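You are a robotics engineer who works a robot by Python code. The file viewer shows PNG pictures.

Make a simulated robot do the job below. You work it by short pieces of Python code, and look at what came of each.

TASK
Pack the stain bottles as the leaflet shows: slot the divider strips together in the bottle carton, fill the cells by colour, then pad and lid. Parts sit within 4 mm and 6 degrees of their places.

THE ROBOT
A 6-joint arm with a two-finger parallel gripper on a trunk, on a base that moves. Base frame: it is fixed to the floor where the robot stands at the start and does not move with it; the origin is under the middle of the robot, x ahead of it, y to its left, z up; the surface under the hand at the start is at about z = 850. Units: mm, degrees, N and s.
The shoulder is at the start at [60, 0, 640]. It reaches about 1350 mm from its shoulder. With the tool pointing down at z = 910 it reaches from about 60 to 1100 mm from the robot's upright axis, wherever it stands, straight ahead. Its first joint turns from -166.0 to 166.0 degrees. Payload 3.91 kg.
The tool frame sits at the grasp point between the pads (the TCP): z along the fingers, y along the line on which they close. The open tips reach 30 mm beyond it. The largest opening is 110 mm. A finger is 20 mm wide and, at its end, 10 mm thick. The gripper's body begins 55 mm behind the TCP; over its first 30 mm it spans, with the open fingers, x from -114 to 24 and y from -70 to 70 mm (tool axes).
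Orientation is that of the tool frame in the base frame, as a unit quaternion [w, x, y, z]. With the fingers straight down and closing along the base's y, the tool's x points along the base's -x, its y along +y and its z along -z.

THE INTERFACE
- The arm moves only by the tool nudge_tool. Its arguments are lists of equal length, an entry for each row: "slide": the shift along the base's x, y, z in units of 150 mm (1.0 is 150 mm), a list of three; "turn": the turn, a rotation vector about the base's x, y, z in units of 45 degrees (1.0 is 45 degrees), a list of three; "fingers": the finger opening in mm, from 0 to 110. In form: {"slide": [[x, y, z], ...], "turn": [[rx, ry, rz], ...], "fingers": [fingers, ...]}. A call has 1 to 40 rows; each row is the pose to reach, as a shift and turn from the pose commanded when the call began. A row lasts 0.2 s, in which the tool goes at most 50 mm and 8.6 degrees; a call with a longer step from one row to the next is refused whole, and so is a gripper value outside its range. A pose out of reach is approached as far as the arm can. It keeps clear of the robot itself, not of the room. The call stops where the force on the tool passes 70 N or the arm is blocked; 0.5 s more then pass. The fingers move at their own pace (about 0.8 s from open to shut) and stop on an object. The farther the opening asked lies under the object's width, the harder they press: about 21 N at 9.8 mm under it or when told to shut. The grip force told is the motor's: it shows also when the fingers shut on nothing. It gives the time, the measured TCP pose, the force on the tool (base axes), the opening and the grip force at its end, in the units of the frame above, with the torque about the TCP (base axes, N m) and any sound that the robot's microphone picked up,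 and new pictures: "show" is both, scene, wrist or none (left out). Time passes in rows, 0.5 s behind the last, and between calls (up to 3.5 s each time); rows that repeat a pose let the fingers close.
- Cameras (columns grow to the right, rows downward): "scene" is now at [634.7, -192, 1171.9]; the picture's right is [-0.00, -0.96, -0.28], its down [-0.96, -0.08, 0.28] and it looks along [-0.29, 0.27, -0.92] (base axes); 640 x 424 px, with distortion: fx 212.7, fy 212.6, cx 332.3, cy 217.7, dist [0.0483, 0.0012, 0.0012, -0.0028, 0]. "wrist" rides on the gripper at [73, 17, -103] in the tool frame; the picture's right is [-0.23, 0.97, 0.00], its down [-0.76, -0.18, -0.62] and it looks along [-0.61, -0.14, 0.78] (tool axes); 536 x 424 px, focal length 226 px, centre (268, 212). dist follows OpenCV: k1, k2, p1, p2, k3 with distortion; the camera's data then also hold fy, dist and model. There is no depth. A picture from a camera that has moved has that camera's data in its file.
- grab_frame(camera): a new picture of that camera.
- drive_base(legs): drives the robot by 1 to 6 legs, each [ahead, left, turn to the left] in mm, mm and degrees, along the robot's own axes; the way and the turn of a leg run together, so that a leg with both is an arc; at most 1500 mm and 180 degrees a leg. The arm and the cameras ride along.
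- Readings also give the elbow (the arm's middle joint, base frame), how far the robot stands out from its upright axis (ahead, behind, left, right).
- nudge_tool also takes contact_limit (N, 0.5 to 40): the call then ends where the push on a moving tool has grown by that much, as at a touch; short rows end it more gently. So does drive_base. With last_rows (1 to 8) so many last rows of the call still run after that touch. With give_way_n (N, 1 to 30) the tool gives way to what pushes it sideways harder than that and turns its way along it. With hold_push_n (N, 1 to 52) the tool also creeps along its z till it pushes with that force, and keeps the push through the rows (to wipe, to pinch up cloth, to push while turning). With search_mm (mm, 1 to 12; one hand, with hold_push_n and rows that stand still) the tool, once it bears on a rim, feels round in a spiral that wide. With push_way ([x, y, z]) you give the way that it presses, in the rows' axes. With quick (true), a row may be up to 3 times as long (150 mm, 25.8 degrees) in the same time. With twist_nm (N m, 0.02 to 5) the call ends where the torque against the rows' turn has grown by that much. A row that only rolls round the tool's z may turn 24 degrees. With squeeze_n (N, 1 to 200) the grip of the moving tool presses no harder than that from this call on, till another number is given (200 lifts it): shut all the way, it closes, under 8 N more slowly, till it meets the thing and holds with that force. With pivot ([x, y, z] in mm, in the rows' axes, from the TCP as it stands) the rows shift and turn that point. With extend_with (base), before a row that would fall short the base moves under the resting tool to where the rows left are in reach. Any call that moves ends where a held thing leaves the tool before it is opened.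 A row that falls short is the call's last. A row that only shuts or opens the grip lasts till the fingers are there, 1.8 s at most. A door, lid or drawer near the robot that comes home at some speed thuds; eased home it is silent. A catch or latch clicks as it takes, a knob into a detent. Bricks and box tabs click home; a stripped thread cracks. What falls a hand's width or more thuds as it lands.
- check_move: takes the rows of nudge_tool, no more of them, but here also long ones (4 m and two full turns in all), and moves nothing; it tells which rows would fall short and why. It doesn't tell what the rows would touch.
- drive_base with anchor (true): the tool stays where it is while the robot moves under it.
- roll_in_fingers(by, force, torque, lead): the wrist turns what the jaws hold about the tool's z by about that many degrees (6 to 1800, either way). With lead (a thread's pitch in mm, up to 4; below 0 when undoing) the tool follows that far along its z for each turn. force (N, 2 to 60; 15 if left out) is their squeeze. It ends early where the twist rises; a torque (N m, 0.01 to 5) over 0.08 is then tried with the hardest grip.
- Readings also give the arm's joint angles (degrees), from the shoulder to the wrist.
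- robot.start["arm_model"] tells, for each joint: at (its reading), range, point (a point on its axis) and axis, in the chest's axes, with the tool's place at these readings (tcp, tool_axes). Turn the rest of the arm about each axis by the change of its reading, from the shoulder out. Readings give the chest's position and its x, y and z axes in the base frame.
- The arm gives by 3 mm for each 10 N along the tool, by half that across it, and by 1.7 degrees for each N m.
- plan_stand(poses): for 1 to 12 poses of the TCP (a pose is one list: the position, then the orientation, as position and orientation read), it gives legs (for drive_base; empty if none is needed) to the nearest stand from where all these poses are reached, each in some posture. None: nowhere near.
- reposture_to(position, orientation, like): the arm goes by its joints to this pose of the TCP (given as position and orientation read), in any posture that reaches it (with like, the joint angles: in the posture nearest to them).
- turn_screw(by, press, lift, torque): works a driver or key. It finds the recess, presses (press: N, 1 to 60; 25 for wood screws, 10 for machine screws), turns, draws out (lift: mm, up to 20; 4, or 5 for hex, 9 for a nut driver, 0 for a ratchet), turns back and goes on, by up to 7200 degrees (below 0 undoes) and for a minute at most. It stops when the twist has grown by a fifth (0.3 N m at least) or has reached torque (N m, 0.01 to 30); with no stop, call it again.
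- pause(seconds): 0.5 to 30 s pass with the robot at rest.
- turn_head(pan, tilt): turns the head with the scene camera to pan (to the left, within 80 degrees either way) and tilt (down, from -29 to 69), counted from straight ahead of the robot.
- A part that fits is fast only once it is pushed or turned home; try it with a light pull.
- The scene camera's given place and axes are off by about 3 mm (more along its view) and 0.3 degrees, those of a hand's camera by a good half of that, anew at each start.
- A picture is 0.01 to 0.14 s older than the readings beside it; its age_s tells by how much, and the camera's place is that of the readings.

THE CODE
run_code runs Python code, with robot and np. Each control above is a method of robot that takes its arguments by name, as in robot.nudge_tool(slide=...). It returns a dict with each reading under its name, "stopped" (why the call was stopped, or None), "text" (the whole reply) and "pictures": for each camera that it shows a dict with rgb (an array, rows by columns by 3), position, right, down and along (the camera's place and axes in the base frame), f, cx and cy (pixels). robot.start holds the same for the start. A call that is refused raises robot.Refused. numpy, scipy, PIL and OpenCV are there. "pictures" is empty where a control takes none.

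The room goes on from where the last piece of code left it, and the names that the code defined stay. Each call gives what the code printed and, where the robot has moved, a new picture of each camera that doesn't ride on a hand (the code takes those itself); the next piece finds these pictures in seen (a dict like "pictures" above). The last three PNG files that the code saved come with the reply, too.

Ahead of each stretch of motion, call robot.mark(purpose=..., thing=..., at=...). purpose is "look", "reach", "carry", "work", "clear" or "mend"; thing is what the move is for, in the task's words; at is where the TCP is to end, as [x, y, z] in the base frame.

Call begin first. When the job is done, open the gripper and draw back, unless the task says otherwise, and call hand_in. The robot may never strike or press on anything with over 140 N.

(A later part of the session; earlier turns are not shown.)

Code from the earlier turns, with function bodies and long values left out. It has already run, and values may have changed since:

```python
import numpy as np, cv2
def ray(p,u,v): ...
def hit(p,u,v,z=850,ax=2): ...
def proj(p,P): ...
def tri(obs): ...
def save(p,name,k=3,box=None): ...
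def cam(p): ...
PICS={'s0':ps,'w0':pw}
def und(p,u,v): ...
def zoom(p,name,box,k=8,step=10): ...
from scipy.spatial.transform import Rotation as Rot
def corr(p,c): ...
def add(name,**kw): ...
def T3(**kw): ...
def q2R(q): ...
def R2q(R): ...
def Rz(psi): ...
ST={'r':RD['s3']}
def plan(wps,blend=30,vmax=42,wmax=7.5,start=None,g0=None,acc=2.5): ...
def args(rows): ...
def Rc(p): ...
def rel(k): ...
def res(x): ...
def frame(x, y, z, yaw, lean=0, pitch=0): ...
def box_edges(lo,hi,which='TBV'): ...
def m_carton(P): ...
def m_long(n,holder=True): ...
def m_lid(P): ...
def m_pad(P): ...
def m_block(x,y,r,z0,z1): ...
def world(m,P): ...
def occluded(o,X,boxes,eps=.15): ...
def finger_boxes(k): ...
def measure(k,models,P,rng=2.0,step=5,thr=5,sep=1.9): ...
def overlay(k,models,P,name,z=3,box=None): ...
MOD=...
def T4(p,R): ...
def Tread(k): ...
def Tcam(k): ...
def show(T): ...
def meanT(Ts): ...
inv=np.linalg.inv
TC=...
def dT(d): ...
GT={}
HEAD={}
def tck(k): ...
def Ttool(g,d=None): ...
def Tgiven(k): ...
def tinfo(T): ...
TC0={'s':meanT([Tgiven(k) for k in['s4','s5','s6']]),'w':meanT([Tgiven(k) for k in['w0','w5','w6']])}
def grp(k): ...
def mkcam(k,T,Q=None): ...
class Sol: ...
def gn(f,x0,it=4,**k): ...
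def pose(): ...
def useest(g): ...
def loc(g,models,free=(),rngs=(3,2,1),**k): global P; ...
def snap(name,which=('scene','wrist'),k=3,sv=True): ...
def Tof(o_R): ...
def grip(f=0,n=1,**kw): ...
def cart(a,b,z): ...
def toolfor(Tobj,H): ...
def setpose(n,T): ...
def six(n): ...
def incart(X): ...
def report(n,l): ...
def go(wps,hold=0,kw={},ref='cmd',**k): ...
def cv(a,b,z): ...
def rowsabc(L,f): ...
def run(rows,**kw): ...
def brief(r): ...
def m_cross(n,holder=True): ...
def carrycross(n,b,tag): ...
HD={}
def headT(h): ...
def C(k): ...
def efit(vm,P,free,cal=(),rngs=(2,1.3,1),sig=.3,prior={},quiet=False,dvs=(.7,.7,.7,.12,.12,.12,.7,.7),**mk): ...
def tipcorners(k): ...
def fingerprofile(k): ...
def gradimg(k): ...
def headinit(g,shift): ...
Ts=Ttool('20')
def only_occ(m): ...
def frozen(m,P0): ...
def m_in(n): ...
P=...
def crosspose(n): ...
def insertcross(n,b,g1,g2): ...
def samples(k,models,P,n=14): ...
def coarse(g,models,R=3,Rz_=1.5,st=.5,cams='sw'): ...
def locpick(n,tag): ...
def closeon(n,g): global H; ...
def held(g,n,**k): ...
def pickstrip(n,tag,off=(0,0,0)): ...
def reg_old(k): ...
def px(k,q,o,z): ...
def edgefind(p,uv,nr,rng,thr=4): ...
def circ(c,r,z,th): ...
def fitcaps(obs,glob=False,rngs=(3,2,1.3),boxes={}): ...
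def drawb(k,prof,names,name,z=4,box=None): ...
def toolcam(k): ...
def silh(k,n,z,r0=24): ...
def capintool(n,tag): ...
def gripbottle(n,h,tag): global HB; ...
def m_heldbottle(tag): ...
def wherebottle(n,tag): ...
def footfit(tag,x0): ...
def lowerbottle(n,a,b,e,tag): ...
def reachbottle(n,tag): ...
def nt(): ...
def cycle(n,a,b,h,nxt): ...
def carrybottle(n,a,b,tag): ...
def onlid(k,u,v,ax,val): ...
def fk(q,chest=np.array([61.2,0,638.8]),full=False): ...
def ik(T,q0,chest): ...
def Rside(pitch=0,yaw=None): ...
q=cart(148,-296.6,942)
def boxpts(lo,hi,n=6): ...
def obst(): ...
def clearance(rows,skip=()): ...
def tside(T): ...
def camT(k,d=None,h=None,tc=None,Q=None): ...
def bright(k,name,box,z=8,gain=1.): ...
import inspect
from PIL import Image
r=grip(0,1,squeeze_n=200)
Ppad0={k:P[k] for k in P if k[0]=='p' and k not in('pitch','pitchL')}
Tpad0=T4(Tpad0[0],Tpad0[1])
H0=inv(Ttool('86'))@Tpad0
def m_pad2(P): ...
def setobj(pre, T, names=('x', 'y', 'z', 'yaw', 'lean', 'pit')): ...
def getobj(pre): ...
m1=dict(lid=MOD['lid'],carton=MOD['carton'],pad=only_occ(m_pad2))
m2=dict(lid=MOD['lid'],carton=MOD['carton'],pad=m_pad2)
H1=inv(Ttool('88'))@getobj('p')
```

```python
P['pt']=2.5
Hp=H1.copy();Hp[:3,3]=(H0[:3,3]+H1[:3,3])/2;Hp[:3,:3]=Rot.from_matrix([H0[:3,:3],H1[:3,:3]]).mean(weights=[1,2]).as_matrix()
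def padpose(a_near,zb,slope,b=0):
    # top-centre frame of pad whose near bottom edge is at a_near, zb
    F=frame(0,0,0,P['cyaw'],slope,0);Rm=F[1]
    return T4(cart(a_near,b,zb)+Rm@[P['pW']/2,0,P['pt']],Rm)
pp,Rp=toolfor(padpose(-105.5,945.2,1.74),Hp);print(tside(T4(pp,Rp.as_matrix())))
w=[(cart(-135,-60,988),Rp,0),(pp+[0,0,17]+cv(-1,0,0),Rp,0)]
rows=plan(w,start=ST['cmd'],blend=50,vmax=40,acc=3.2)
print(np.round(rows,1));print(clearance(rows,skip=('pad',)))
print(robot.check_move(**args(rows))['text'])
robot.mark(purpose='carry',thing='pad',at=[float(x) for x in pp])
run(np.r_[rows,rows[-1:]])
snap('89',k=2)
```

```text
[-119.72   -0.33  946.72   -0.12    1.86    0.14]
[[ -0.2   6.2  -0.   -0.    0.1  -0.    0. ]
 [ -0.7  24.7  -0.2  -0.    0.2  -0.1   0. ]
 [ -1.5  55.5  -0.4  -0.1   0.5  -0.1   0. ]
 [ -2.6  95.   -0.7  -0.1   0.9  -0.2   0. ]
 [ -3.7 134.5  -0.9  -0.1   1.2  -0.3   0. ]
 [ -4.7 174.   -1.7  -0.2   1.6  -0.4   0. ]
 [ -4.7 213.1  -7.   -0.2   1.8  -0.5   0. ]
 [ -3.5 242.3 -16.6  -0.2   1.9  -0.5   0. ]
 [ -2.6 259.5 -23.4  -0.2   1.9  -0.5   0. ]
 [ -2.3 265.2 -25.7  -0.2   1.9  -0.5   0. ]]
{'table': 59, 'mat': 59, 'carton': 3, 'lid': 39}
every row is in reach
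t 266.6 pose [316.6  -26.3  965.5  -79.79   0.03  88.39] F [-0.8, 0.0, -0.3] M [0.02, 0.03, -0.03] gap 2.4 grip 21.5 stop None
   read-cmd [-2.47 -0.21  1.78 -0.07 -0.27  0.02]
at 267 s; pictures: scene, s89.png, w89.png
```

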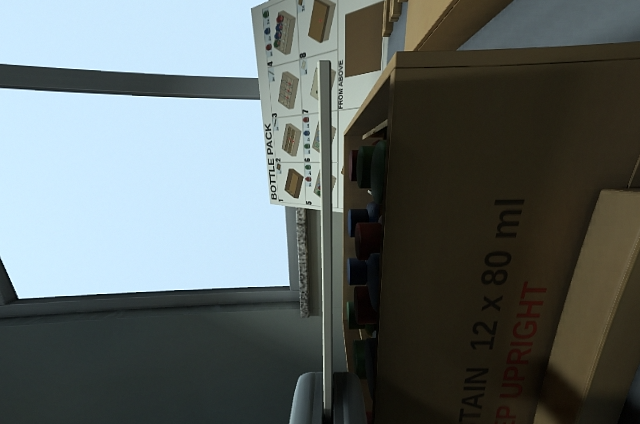

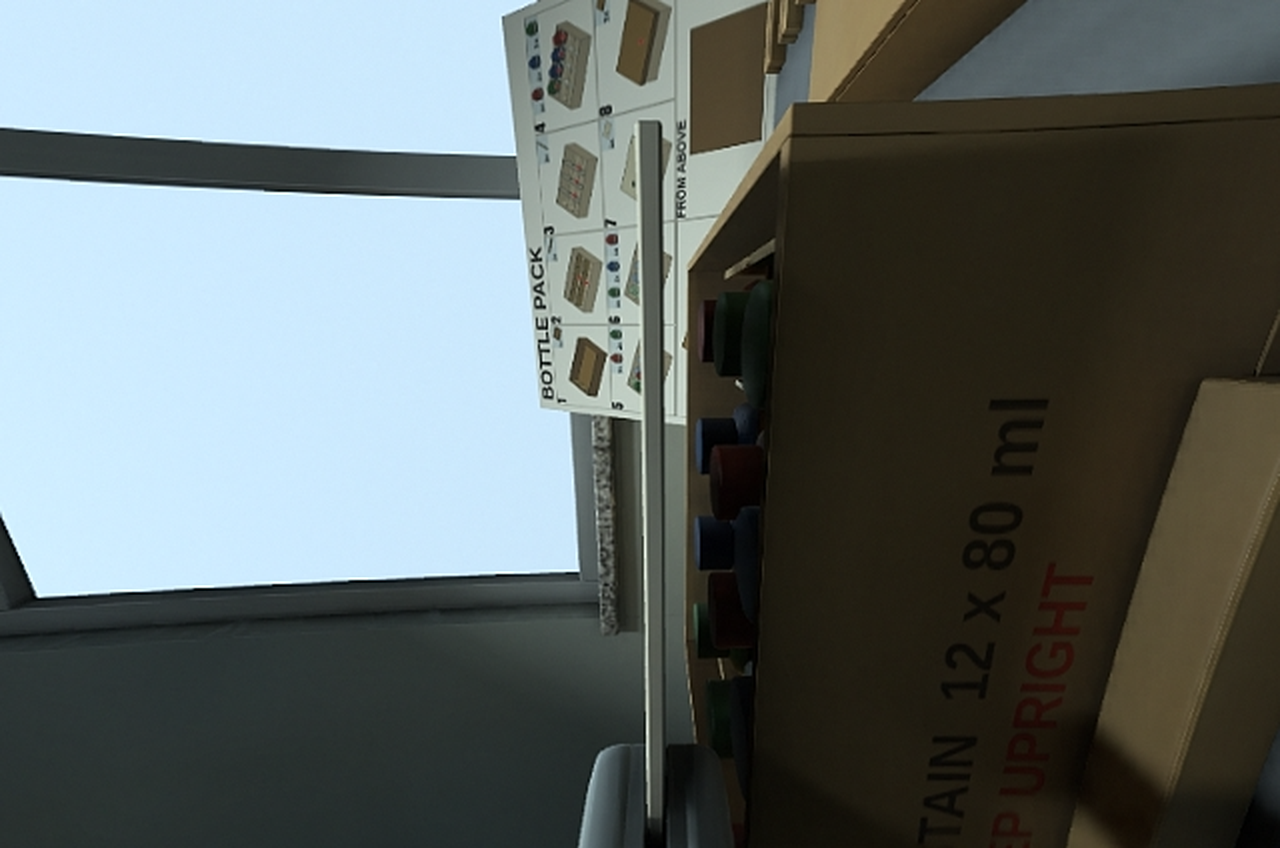

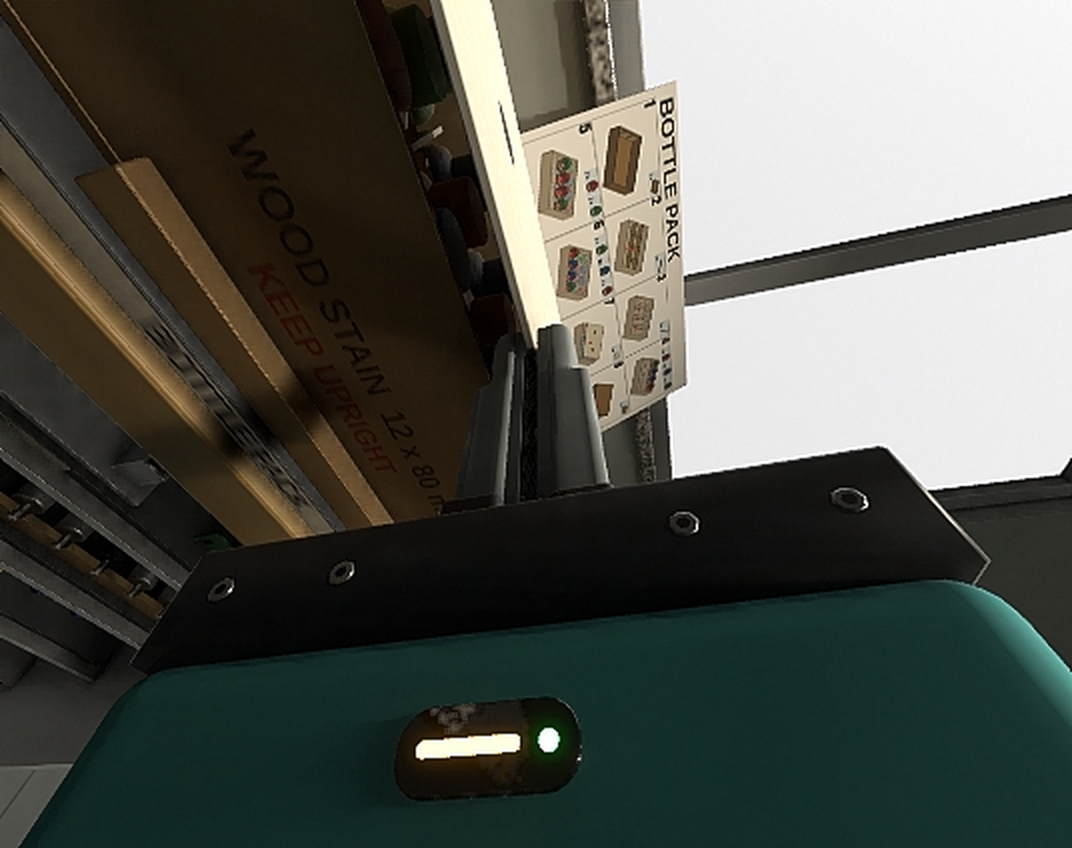

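```python
def locpad(g,R=3):
    GT[g]=np.zeros(6);setobj('p',Ttool(g)@Hp)
    coarse(g,m1,R=R,Rz_=3);setobj('p',Ttool(g)@Hp)
    loc(g,m1);setobj('p',Ttool(g)@Hp)
    print('tool',tside(Ttool(g)),'cmd',tside(T4(ST['cmd'][0],ST['cmd'][1].as_matrix())))
    print('pad',incart(getobj('p')[:3,3]),P['pyaw']-P['cyaw'],P['plean'],P['ppit'])
locpad('89')
overlay('s89',m2,P,'a.png',3,(220,0,640,424))
overlay('w89',m2,P,'b.png',4,(0,0,350,270))
```

```text
coarse [ 0.5  0.5 -1.5]

s89 [0. 0.] {'lid': (32, 0.36), 'carton': (186, 0.54)}
w89 [ 0.76  0.89 -1.7   0.22  0.06 -0.01] {'carton': (56, 0.74)}
true [314.82 -25.85 966.43 -79.73   0.02  88.18] read [316.6  -26.3  965.5  -79.79   0.03  88.39]
tool [-124.86    0.66  966.43   -0.05    1.82    0.02] cmd [-120.72   -0.33  963.72   -0.12    1.86    0.14]
pad [-28.54   1.12 964.98] 0.07425203808965719 1.7053852406745362 -0.12071668780845592
at 267 s; pictures: a.png, b.png
```

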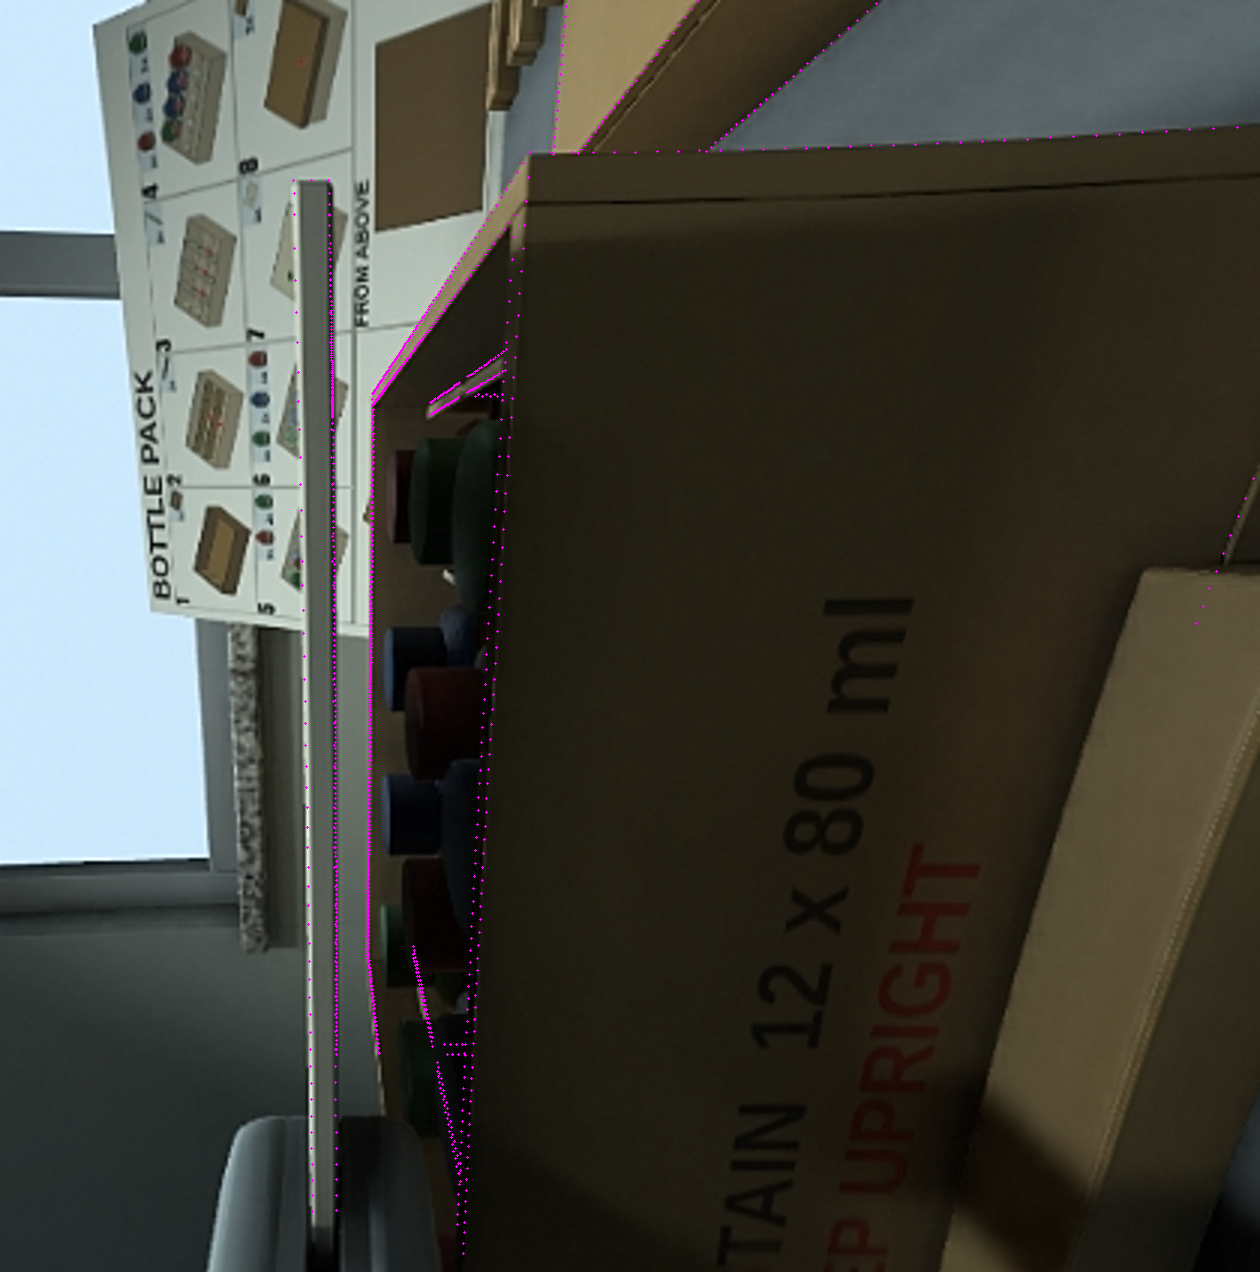

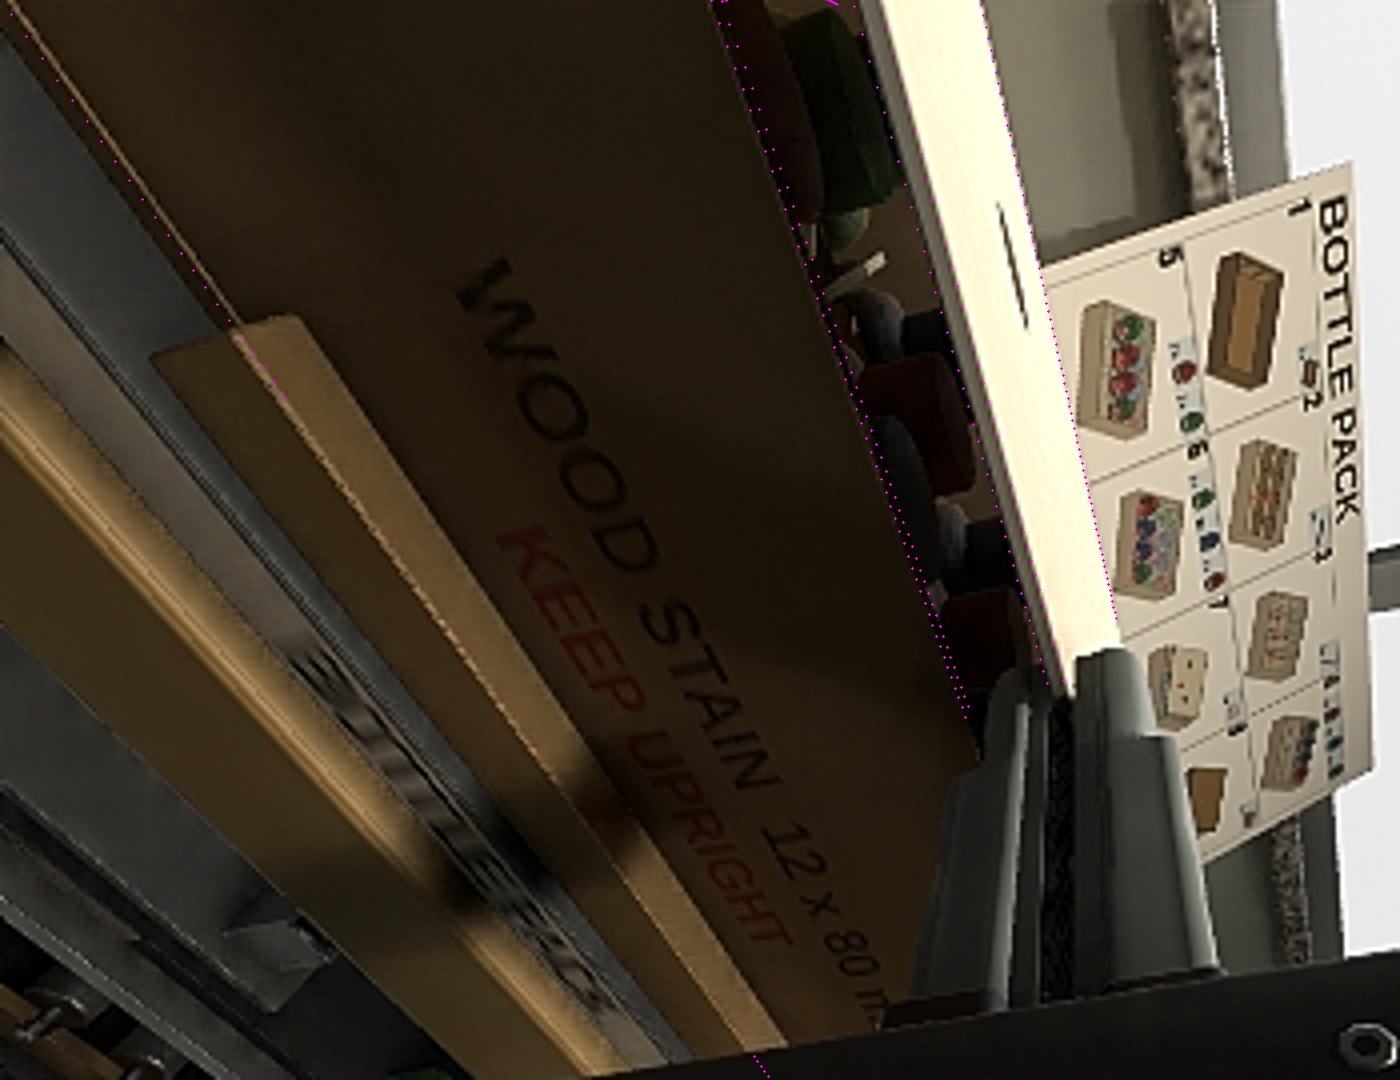

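```python
bright('w89','a.png',(0,0,130,130),9)
bright('s89','b.png',(520,20,640,260),5)
bright('s89','c.png',(330,30,430,150),10)
```

```text
at 267 s; pictures: a.png, b.png, c.png
```

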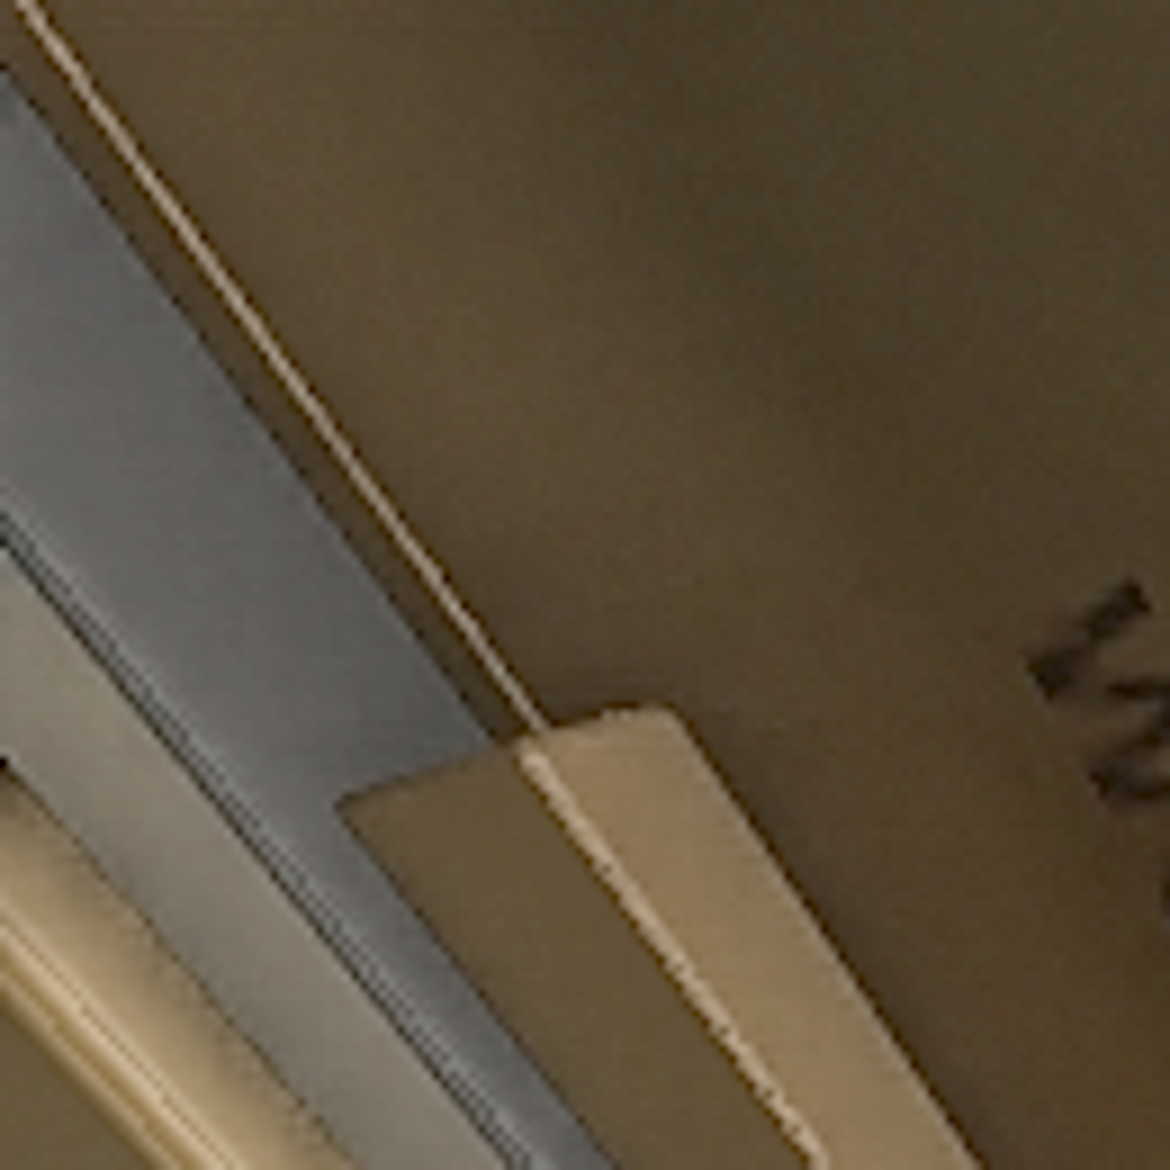

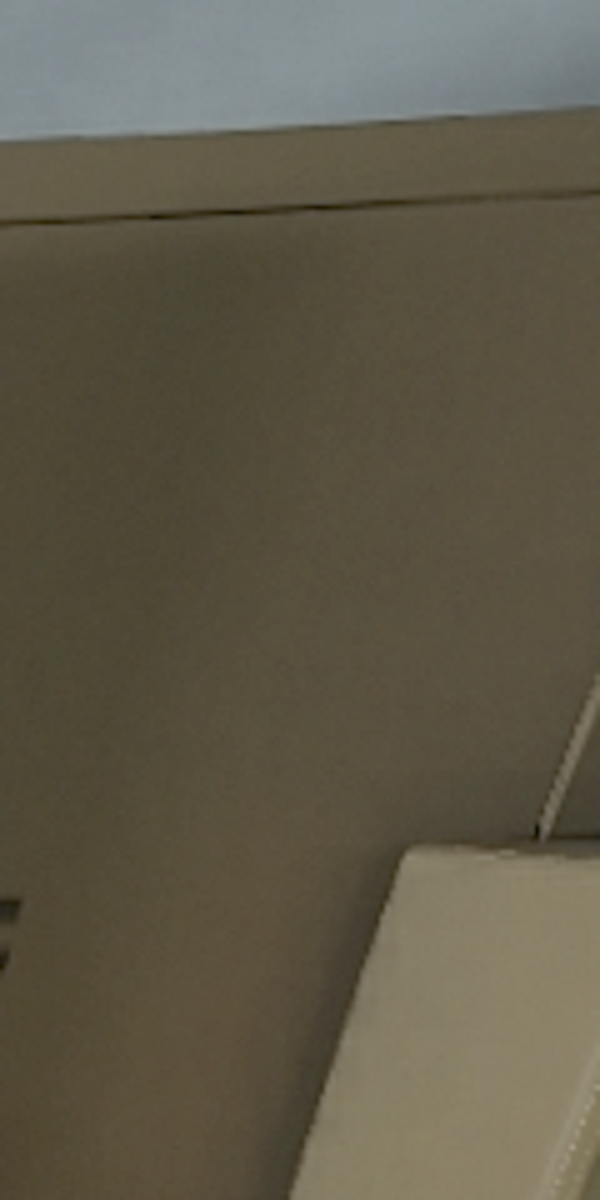

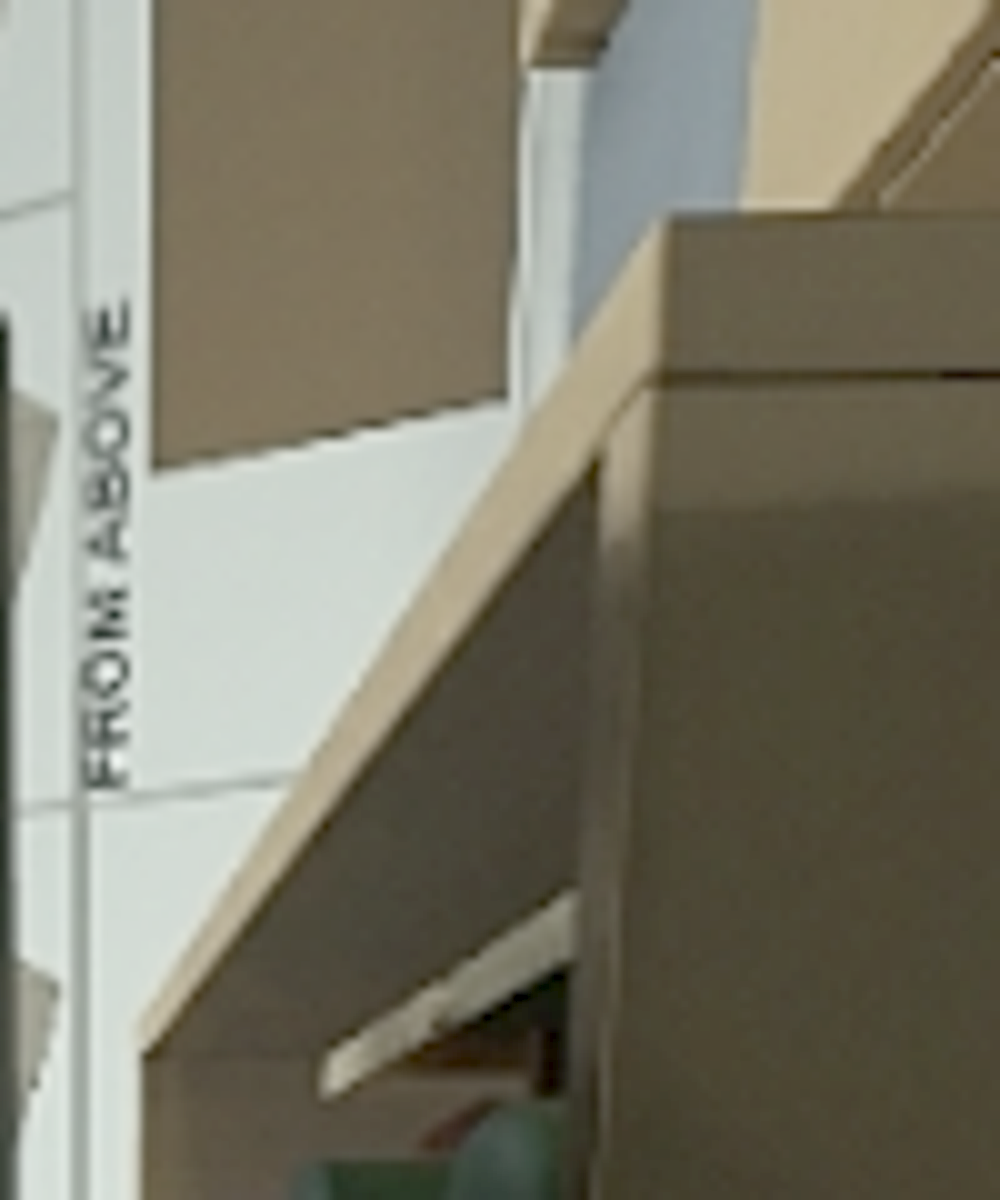

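```python
from scipy.optimize import least_squares
from scipy.ndimage import map_coordinates, gaussian_filter1d
def dT(d): return T4(d[:3],Rot.from_rotvec(d[3:6],degrees=True).as_matrix())
def camat(k,Tt):
    tc=TC[k];p=dict(tc);Rm=Tt[:3,:3]
    p['position']=Rm@np.array(tc['position'])+Tt[:3,3]
    for n in('right','down','along'):p[n]=Rm@np.array(tc[n])
    return p
TC={}
def profile(k,uv,nr,tg,rng,typ):
    im=PICS[k]['rgb'].astype(float)
    s=np.arange(-rng-3,rng+3.01,.25);t=np.arange(-2,2.1,1)
    pts=uv[None,None]+s[:,None,None]*nr+t[None,:,None]*tg
    v=np.stack([map_coordinates(im[...,c],[pts[...,1],pts[...,0]],order=1,mode='nearest').mean(1) for c in range(3)],1)
    if typ=='s': g=np.linalg.norm(gaussian_filter1d(v,2.4,axis=0,order=1),axis=1)*4
    elif typ in('+','-'): g=gaussian_filter1d(v.mean(1),2.4,order=1)*4*(1 if typ=='+' else -1)
    else: g=gaussian_filter1d(v.mean(1),2.8,order=2)*16*(-1 if typ=='r' else 1)
    ok=np.where(abs(s)<=rng)[0];i=ok[np.argmax(g[ok])]
    if i in(ok[0],ok[-1]):return None
    d=g[i-1]-2*g[i]+g[i+1];o=.5*(g[i-1]-g[i+1])/d if d<0 else 0
    return s[i]+.25*o,g[i]
def measure(k,Tt,seg,typ,rng,n=None,thr=2.5):
    p=camat(k,Tt);a,b=seg;H_,W_=PICS[k]['rgb'].shape[:2]
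    t=np.linspace(0,1,400);X=a+t[:,None]*(b-a);ok=(X-p['position'])@p['along']>15;uv=proj(p,X)
    ok&=(uv[:,0]>4)&(uv[:,0]<W_-5)&(uv[:,1]>3)&(uv[:,1]<H_-4)
    t,uv,X=t[ok],uv[ok],X[ok];out=[];last=None
    for ti,u,x in zip(t,uv,X):
        if last is not None and np.linalg.norm(u-last)<5:continue
        last=u;tg=proj(p,x+.1*(b-a)/np.linalg.norm(b-a))-u;tg/=np.linalg.norm(tg);nr=tg[::-1]*[1,-1]
        m=profile(k,u,nr,tg,rng,typ)
        if m and m[1]>thr: out.append((ti,*(u+m[0]*nr),*nr))
    return np.array(out).reshape(-1,5)
def fit2(groups,feats,Q,free={},rngs=(3,2,1.2),T0=None,sp=(1.5,.2),show_=True,sigpx=.3):
    """feats(g,Q,Tt)-> list of (name,cam,a,b,typ); free: {param:sigma}"""
    T0={g:(T0 or {}).get(g,Tread('s'+g)) for g in groups};fn=list(free)
    for g in groups:
        for c in 'sw':
            if c+g not in TC: GT.setdefault(g,np.zeros(6));TC[c+g]=toolcam(c+g)
    Tr={g:Tread('s'+g) for g in groups}
    x=np.r_[np.concatenate([show(inv(Tr[g])@T0[g]) for g in groups]),np.zeros(len(fn))]
    def un(x):
        q=dict(Q)
        for i,n in enumerate(fn):q[n]=Q[n]+x[6*len(groups)+i]
        return {g:Tr[g]@dT(x[6*i:6*i+6]) for i,g in enumerate(groups)},q
    for rng in rngs:
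        Ts,q=un(x);M={g:[measure(c+g,Ts[g],(a,b),typ,rng) for n,c,a,b,typ in feats(g,q,Ts[g])] for g in groups}
        def res(x,det=False):
            Ts,q=un(x);o=[];D=[]
            for g in groups:
                cams={c:camat(c+g,Ts[g]) for c in 'sw'}
                for (n,c,a,b,typ),m in zip(feats(g,q,Ts[g]),M[g]):
                    if len(m)==0: D.append((c+g,n,0,0,0));continue
                    X=a+m[:,:1]*(b-a);u=proj(cams[c],X);tg=proj(cams[c],X+.1*(b-a)/np.linalg.norm(b-a))-u;tg/=np.linalg.norm(tg,axis=1)[:,None]
                    e=((m[:,1:3]-u)*(tg[:,::-1]*[1,-1])).sum(1);D.append((c+g,n,len(e),np.median(e),e.std()))
                    e=e/sigpx;e=np.sign(e)*np.sqrt(4*np.log1p(e**2/4));o.append(e*np.sqrt(2/max(2,len(e))))
            if det:return D
            o.append(x[:6*len(groups)]/np.tile([sp[0]]*3+[sp[1]]*3,len(groups)));o.append(x[6*len(groups):]/np.array([free[n] for n in fn]))
            return np.concatenate(o)
        s=least_squares(res,x);x=s.x
    Ts,q=un(x);cov=np.linalg.inv(s.jac.T@s.jac);sd=np.sqrt(np.diag(cov))
    if show_:
        print('; '.join('%s %s n%d %.2f/%.2f'%d for d in res(x,True)))
        for i,g in enumerate(groups):print(g,'true',tside(Ts[g]),'read',tside(Tr[g]),'sd(tool)',sd[6*i:6*i+6])
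        print(', '.join('%s %.2f(%.2f)'%(n,q[n],sd[6*len(groups)+i]) for i,n in enumerate(fn)))
    ST['cov']=(cov,fn)
    return Ts,q
def over2(k,Tt,fl,name,z=3,box=None):
    H_,W_=PICS[k]['rgb'].shape[:2];box=box or (0,0,W_,H_)
    im=np.array(Image.fromarray(PICS[k]['rgb']).crop(box).resize(((box[2]-box[0])*z,(box[3]-box[1])*z),Image.BICUBIC));im=(255*(im/255.)**.6).astype(np.uint8)
    p=camat(k,Tt)
    for n,c,a,b,typ in fl:
        if c!=k[0]:continue
        X=a+np.linspace(0,1,400)[:,None]*(b-a);X=X[(X-p['position'])@p['along']>15];last=None
        for u in proj(p,X):
            if last is not None and np.linalg.norm(u-last)<3:continue
            last=u;v=((u-box[:2]+.5)*z-.5)
            if abs(v).max()<5000:cv2.circle(im,(int(round(v[0])),int(round(v[1]))),1,(255,0,255),-1)
    Image.fromarray(im).save(name)
Q=dict(A=P['cW']/2,B=P['cL']/2,zt=P['czt'],zm=P['zm'],zs=866.6,ct=3.9,bA=100.,bz=876.,bL=62.,bR=-62.,bI=88.5)
def f_cart(g,q,Tt,hide=()):
    A,B,zt,zm,t=q['A'],q['B'],q['zt'],q['zm'],q['ct'];c=cart
    L=[('corner','s',c(-A,-B,zm+8),c(-A,-B,zt-2),'s'),
       ('rimRo','s',c(-A+3,-B,zt),c(A-3,-B,zt),'s'),
       ('rimRi','s',c(-A+9,-B+t,zt),c(A-9,-B+t,zt),'s'),
       ('rimF','s',c(A,-B+4,zt),c(A,B-20,zt),'s'),
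       ('rimN','s',c(-A,-B+.6,zt),c(-A,-B+7,zt),'s'),
       ('seamV','s',c(-A,-B+t,zm+8),c(-A,-B+t,zt-2),'v'),
       ('seamS','s',c(-A,-B+10,q['zs']),c(-A,-70,q['zs']),'r'),
       ('seamW','w',c(-A,70,q['zs']),c(-A,B-3,q['zs']),'r'),
       ('botW','w',c(-A,70,zm),c(-A,B-3,zm),'s'),
       ('rimW','w',c(-A,20,zt),c(-A,B-3,zt),'s')]
    return [l for l in L if l[0] not in hide]
T0={'89':T4(cart(-122,0.3,965.7),Ttool('89')[:3,:3])}
TC['s89']=toolcam('s89');TC['w89']=toolcam('w89')
Ts,q=fit2(['89'],f_cart,Q,free=dict(zs=.5,ct=.3),T0=T0)
over2('s89',Ts['89'],f_cart('89',q,None),'a.png',3,(320,0,640,424))
over2('w89',Ts['89'],f_cart('89',q,None),'b.png',4,(0,0,300,270))
```

```text
Traceback (most recent call last):
  File "code75", line 94, in <module>
    TC['s89']=toolcam('s89');TC['w89']=toolcam('w89')
              ~~~~~~~^^^^^^^
  File "code43", line 2, in toolcam
    def toolcam(k): return mkcam(k,inv(Ttool(grp(k)))@camT(k))
                                                      ~~~~^^^
  File "code63", line 6, in camT
    T=T0@tc[tck(k)];T[:3,3]+=np.array([Q['wx'],Q['wy'],Q['wz']])+T0[:3,2]*Q['wz'];return T
         ~~^^^^^^^^
KeyError: 's'
at 267 s; pictures: none, as the robot has not moved
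```

```python
import dis,gc
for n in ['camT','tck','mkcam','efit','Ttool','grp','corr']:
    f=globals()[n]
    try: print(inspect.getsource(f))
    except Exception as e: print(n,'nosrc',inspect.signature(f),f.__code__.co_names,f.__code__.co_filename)
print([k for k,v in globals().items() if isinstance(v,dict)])
c=[o for o in gc.get_objects() if isinstance(o,dict) and 's' in o and 'w' in o]
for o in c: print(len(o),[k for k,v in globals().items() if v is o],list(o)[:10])
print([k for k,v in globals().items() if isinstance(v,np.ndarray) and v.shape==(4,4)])
```

```text
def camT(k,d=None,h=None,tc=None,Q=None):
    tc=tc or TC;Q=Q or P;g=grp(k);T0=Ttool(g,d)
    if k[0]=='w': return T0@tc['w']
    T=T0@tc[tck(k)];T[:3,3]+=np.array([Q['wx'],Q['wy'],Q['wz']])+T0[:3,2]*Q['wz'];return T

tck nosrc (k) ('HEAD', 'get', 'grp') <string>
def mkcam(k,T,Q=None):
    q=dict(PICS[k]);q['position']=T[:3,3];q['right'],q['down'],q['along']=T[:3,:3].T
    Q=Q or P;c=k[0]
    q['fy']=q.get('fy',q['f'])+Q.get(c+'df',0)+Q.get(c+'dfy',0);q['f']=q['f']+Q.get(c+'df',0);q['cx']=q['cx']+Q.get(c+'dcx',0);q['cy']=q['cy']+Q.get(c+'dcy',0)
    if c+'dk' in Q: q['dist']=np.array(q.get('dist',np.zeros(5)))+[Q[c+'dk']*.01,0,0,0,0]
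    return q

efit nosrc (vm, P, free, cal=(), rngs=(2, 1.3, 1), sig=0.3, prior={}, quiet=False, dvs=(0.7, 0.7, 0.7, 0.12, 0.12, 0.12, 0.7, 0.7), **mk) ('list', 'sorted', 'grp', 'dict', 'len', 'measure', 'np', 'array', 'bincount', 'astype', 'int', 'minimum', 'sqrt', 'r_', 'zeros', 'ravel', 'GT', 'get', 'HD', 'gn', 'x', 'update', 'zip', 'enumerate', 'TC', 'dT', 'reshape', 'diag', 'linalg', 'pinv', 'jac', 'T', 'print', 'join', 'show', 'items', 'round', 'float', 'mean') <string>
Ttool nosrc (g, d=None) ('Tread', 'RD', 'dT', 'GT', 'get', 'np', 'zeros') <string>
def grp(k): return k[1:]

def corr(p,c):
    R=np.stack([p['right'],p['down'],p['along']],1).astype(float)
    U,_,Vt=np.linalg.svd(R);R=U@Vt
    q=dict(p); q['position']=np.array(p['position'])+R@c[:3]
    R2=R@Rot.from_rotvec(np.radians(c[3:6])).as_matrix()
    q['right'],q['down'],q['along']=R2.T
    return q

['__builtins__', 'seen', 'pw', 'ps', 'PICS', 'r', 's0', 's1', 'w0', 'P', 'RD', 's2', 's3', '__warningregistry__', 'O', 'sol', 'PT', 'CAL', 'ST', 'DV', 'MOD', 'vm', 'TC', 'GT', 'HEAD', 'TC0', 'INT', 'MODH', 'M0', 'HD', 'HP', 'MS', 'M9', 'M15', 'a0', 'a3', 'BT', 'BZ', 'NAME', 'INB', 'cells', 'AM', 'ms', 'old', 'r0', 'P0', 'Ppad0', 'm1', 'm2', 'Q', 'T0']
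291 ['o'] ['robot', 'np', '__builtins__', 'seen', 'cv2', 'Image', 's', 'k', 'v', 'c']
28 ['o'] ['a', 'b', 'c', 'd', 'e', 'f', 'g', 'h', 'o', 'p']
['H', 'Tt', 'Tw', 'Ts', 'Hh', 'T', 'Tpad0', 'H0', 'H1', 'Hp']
at 267 s; pictures: none, as the robot has not moved
```

```python
print({k:show(v) for k,v in TC0.items()})
print(HEAD);print(HD);print(list(GT));print(list(PICS))
print(tinfo(Ttool('88')))
print(dis.dis(tck))
for n in ['Tw','Tt','Ts','T','H','Hh']: print(n,show(globals()[n]))
def find(o,path,depth=0):
    if isinstance(o,dict):
        if 'rgb' in o and 'position' in o:
            if not any(o is v for v in PICS.values()):
                src=[k for k,v in PICS.items() if v['rgb'] is o['rgb']];print(path,src,np.array(o['position']),o['cx'])
        elif depth<2:
            for k,v in list(o.items()):find(v,path+[k],depth+1)
    elif isinstance(o,(list,tuple)) and depth<3:
        for i,v in enumerate(o[:20]):find(v,path+[i],depth+1)
for k,v in list(globals().items()):
    if k!='__builtins__':find(v,[k])
```

```text
{'s': array([-86.16,  -0.06, -36.52, -11.79,  11.73, -89.46]), 'w': array([  71.6 ,   16.28, -103.29,  -27.41,  -34.55,   98.74])}
{'s0': 'hs0', 's3': 'hs3'}
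{'0': array([ 0., -0.]), '15': array([-0.,  0.]), '18': array([0., 0.]), '20': array([ 0., -0.]), '4': array([-0., -0.]), '5': array([0., 0.]), '6': array([ 0., -0.]), '7': array([-0., -0.]), '9': array([0., 0.]), '21': array([0., 0.]), '22': array([0., 0.]), '23': array([0., 0.]), '24': array([0., 0.]), '25': array([0., 0.]), '26': array([0., 0.]), '27': array([0., 0.]), '28': array([0., 0.]), '29': array([0., 0.]), '30': array([0., 0.]), 's0': array([0., 0.]), 's3': array([0., 0.]), '34': array([0., 0.]), '39': array([0., 0.]), '43': array([0., 0.]), '47': array([0., 0.]), '51': array([0., 0.]), '55': array([0., 0.]), '59': array([0., 0.]), '63': array([0., 0.]), '67': array([0., 0.]), '71': array([0., 0.]), '75': array([0., 0.]), '79': array([0., 0.]), '81': array([0., 0.]), '83': array([0., 0.]), '84': array([0., 0.]), '85': array([0., 0.]), '86': array([0., 0.]), '88': array([0., 0.]), '89': array([0., 0.])}
['4', '5', '6', '0', '7', '8', '9', '10', '11', '12', '13', '14', '15', '16', '17', '18', '19', '20', '21', '22', '23', '24', '25', '26', '27', '28', '29', '30', 's0', 's3', '31', '32', '33', '34', '36', '38', '39', '41', '42', '43', '45', '46', '47', '49', '50', '51', '53', '54', '55', '57', '58', '59', '61', '62', '63', '65', '66', '67', '69', '70', '71', '73', '74', '75', '77', '78', '79', '81', '83', '84', '85', '86', '88', '89']
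['s0', 'w0', 's1', 's2', 's3', 's4', 's5', 'w5', 's6', 'w6', 's6b', 'w6b', 's7', 'w7', 's8', 'w8', 's9', 'w9', 's10', 'w10', 's11', 'w11', 's12', 'w12', 's13', 'w13', 's14', 'w14', 's15', 'w15', 's16', 'w16', 's17', 'w17', 's18', 'w18', 's19', 'w19', 's20', 'w20', 's21', 'w21', 's22', 'w22', 's23', 'w23', 's24', 'w24', 's25', 'w25', 's26', 'w26', 's27', 'w27', 's28', 'w28', 's29', 'w29', 's30', 'w30', 'ss0', 'ss3', 's31', 'w31', 's32', 'w32', 's33', 'w33', 's34', 'w34', 's36', 'w36', 's38', 'w38', 's39', 'w39', 's41', 'w41', 's42', 'w42', 's43', 'w43', 's45', 'w45', 's46', 'w46', 's47', 'w47', 's49', 'w49', 's50', 'w50', 's51', 'w51', 's53', 'w53', 's54', 'w54', 's55', 'w55', 's57', 'w57', 's58', 'w58', 's59', 'w59', 's61', 'w61', 's62', 'w62', 's63', 'w63', 's65', 'w65', 's66', 'w66', 's67', 'w67', 's69', 'w69', 's70', 'w70', 's71', 'w71', 's73', 'w73', 's74', 'w74', 's75', 'w75', 's77', 'w77', 's78', 'w78', 's79', 'w79', 's81', 'w81', 's82', 'w82', 's83', 'w83', 's84', 'w84', 's85', 'w85', 's86', 'w86', 's87', 'w87', 's88', 'w88', 's89', 'w89']
[ 320.66 -291.32  991.79  -79.41   -0.21   89.77]
  6           RESUME                   0
              LOAD_FAST                0 (k)
              LOAD_CONST               1 (0)
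              BINARY_SUBSCR
              LOAD_CONST               2 ('w')
              COMPARE_OP              88 (bool(==))
              POP_JUMP_IF_FALSE        2 (to L1)
              LOAD_CONST               2 ('w')
              RETURN_VALUE
      L1:     LOAD_GLOBAL              0 (HEAD)
              LOAD_ATTR                3 (get + NULL|self)
              LOAD_GLOBAL              5 (grp + NULL)
              LOAD_FAST                0 (k)
              CALL                     1
              LOAD_CONST               3 ('s')
              CALL                     2
              RETURN_VALUE
None
Tw [ 429.11   51.96 1007.23   16.33 -179.09   -0.48]
Tt [465.35   0.69 998.06   0.     0.    10.32]
Ts [ 427.42   52.59 1007.13   16.29 -179.08   -0.43]
T [ 254.51 -284.81 1001.14   16.1  -179.05   -0.33]
H [  0.17   0.1   10.93 127.2  127.05   0.15]
Hh [   0.17   -0.05   10.93 -127.27 -127.1     0.05]
['seen', 'scene'] [] [ 296.9 -117.4  965.9] 332.3
at 267 s; pictures: none, as the robot has not moved
```

```python
TC={k:v.copy() for k,v in TC0.items()}
def m_rim(P):
    F,E,B=MOD['carton'](P);E=[e for e in E if e[0][2]>940 and e[1][2]>940];return F,E,B
def meas_auto(k,models,rng,thr=4,step=2):
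    p,X,nr=samples(k,models,P);X,nr=X[::step],nr[::step];uv=proj(p,X);o=[]
    for x,u,n in zip(X,uv,nr):
        m=profile(k,u,n,n[::-1]*[-1,1],rng,'s')
        if m and m[1]>thr:o.append(np.r_[x,u+m[0]*n,n])
    return np.array(o).reshape(-1,7)
G1=['4','5','6','7','9','15','18','20','21','23','25','27','29','30','34','39','43','47','51','55','59','63','67','71','75','79']
VM={g:dict(c=m_rim) for g in G1}
Pp=dict(Ppad0)
def m_pad_old(P): return MOD['pad']({**P,**Ppad0})
VM['85']=dict(c=m_rim,lid=MOD['lid'],pad=m_pad_old);VM['86']=VM['85']
VM['88']=dict(c=m_rim,lid=MOD['lid'])
for rng in (5,3,2,1.2):
    for c in 'sw':
        M={}
        for g in VM:
            try: m=meas_auto(c+g,VM[g],rng)
            except Exception as e: continue
            if len(m)>5:M[g]=m
        base=TC[c].copy()
        def res(x):
            tc=dict(TC);tc[c]=base@dT(x);o=[]
            for g,m in M.items():
                p=mkcam(c+g,camT(c+g,tc=tc));o.append(((m[:,3:5]-proj(p,m[:,:3]))*m[:,5:7]).sum(1))
            return np.concatenate(o)
        s=least_squares(res,np.zeros(6),loss='cauchy',f_scale=.3);TC[c]=base@dT(s.x)
        print(rng,c,s.x,len(s.fun),np.median(abs(s.fun)))
        if rng==1.2:
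            i=0
            for g,m in M.items(): print(g,len(m),'%.2f'%np.median(abs(s.fun[i:i+len(m)])),end='; ');i+=len(m)
            print()
print({k:show(v) for k,v in TC.items()})
TCAL={k:v.copy() for k,v in TC.items()}
```

```text
5 s [ 0.75  0.51  0.07 -0.06  0.18  0.26] 2659 0.4238024420578118
5 w [ 1.1   0.68 -1.24 -0.09 -0.17  0.02] 2299 0.35561129162104654
3 s [0.01 0.05 0.01 0.   0.   0.01] 2440 0.22666007171655478
3 w [-0.01 -0.   -0.   -0.    0.   -0.  ] 2087 0.14082414138944327
2 s [-0.01  0.    0.   -0.    0.    0.  ] 2367 0.2139009156742897
2 w [-0.01 -0.    0.01 -0.01  0.   -0.  ] 1941 0.1058002918786127
1.2 s [-0.    0.01  0.   -0.    0.   -0.  ] 2163 0.1829815037596297
4 128 0.31; 5 27 0.63; 6 49 0.21; 9 113 0.18; 15 113 0.12; 20 57 0.11; 21 49 0.15; 25 84 0.27; 29 49 0.25; 34 76 0.30; 39 66 0.14; 43 100 0.15; 47 101 0.11; 51 92 0.18; 55 126 0.15; 59 127 0.12; 63 107 0.23; 67 92 0.17; 71 141 0.16; 75 135 0.09; 79 107 0.24; 85 91 0.48; 86 42 0.15; 88 91 0.30; 
1.2 w [-0.01 -0.05 -0.02 -0.01  0.    0.  ] 1969 0.09920685903883628
5 25 0.74; 6 63 0.15; 7 31 0.07; 9 78 0.11; 15 102 0.10; 20 119 0.14; 21 85 0.14; 25 114 0.09; 29 59 0.07; 30 34 0.14; 34 58 0.04; 39 74 0.07; 43 84 0.08; 47 76 0.10; 51 114 0.19; 55 118 0.12; 59 103 0.07; 63 83 0.09; 67 78 0.14; 71 108 0.10; 75 92 0.03; 79 101 0.06; 85 69 0.32; 86 35 0.17; 88 66 0.11; 
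{'s': array([-85.59,  -0.8 , -36.59, -11.65,  11.94, -89.22]), 'w': array([  71.64,   17.4 , -104.66,  -27.36,  -34.75,   98.79])}
at 267 s; pictures: none, as the robot has not moved
```

```python
TCC={}
def camat(k,Tt,q=None):
    T=Tt@TC[k[0]]
    if k[0]=='s': T=T.copy();T[:3,3]+=np.array([P['wx'],P['wy'],P['wz']])+Tt[:3,2]*P['wz']
    q=Q if q is None else q
    T=T@dT([q.get('c%s%d'%(k[0],i),0) for i in range(6)])
    return mkcam(k,T)
def meas2(k,p,seg,typ,rng,thr=2.0):
    a,b=seg;H_,W_=PICS[k]['rgb'].shape[:2]
    t=np.linspace(0,1,400);X=a+t[:,None]*(b-a);ok=(X-p['position'])@p['along']>15;uv=proj(p,X)
    ok&=(uv[:,0]>4)&(uv[:,0]<W_-5)&(uv[:,1]>3)&(uv[:,1]<H_-4)
    t,uv,X=t[ok],uv[ok],X[ok];out=[];last=None
    for ti,u,x in zip(t,uv,X):
        if last is not None and np.linalg.norm(u-last)<5:continue
        last=u;tg=proj(p,x+.1*(b-a)/np.linalg.norm(b-a))-u;tg/=np.linalg.norm(tg);nr=tg[::-1]*[1,-1]
        m=profile(k,u,nr,tg,rng,typ)
        if m and m[1]>thr: out.append((ti,*(u+m[0]*nr),*nr))
    return np.array(out).reshape(-1,5)
TT={}
def fit2(groups,feats,Q0,free={},rngs=(3,2,1.2),Ti=None,sp=(1.5,.2),show_=True,sigpx=.3):
    fn=list(free);Tr={g:Tread('s'+g) for g in groups}
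    Ti={g:(Ti or {}).get(g,TT.get(g,Tr[g])) for g in groups};Q0={**{n:0. for n in fn},**Q0}
    x=np.r_[np.concatenate([show(inv(Tr[g])@Ti[g]) for g in groups]),np.zeros(len(fn))]
    def un(x):
        q=dict(Q0)
        for i,n in enumerate(fn):q[n]=Q0[n]+x[6*len(groups)+i]
        return {g:Tr[g]@dT(x[6*i:6*i+6]) for i,g in enumerate(groups)},q
    for rng in rngs:
        Ts,q=un(x);M={g:[meas2(c+g,camat(c+g,Ts[g],q),(a,b),typ,rng) for n,c,a,b,typ in feats(g,q,Ts[g])] for g in groups}
        def res(x,det=False):
            Ts,q=un(x);o=[];D=[]
            for g in groups:
                cams={c:camat(c+g,Ts[g],q) for c in 'sw'}
                for (n,c,a,b,typ),m in zip(feats(g,q,Ts[g]),M[g]):
                    if len(m)==0: D.append((c+g,n,0,0,0));continue
                    X=a+m[:,:1]*(b-a);u=proj(cams[c],X);tg=proj(cams[c],X+.1*(b-a)/np.linalg.norm(b-a))-u;tg/=np.linalg.norm(tg,axis=1)[:,None]
                    e=((m[:,1:3]-u)*(tg[:,::-1]*[1,-1])).sum(1);D.append((c+g,n,len(e),np.median(e),e.std()))
                    e=e/sigpx;e=np.sign(e)*np.sqrt(4*np.log1p(e**2/4));o.append(e*np.sqrt(2/max(2,len(e))))
            if det:return D
            o.append(x[:6*len(groups)]/np.tile([sp[0]]*3+[sp[1]]*3,len(groups)));o.append(x[6*len(groups):]/np.array([free[n] for n in fn]))
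            return np.concatenate(o)
        s=least_squares(res,x);x=s.x
    Ts,q=un(x);cov=np.linalg.inv(s.jac.T@s.jac);sd=np.sqrt(np.diag(cov));TT.update(Ts)
    if show_:
        print('; '.join('%s %s n%d %.2f/%.2f'%d for d in res(x,True)))
        for i,g in enumerate(groups):print(g,'true',tside(Ts[g]),'read',tside(Tr[g]),'sd(tool)',sd[6*i:6*i+6])
        print(', '.join('%s %.2f(%.2f)'%(n,q[n],sd[6*len(groups)+i]) for i,n in enumerate(fn)))
    ST['cov']=(cov,fn)
    return Ts,q
Ts,q=fit2(['89'],f_cart,Q,free=dict(zs=.5,ct=.3),Ti=T0)
over2('s89',Ts['89'],f_cart('89',q,None),'a.png',3,(320,0,640,424))
over2('w89',Ts['89'],f_cart('89',q,None),'b.png',4,(0,0,300,270))
```

```text
s89 corner n5 0.26/0.58; s89 rimRo n3 -0.19/0.52; s89 rimRi n9 0.32/0.37; s89 rimF n32 0.05/0.32; s89 rimN n2 0.03/0.11; s89 seamV n2 -0.09/0.21; s89 seamS n1 -0.06/0.00; w89 seamW n19 0.10/0.05; w89 botW n17 0.02/0.05; w89 rimW n28 -0.21/0.13
89 true [-122.14    0.94  965.43   -0.32    1.5    -0.01] read [-123.19   -0.1   965.5    -0.11    1.61    0.03] sd(tool) [0.17 0.11 0.23 0.07 0.07 0.05]
zs 866.29(0.17), ct 3.67(0.09)
at 267 s; pictures: a.png, b.png
```

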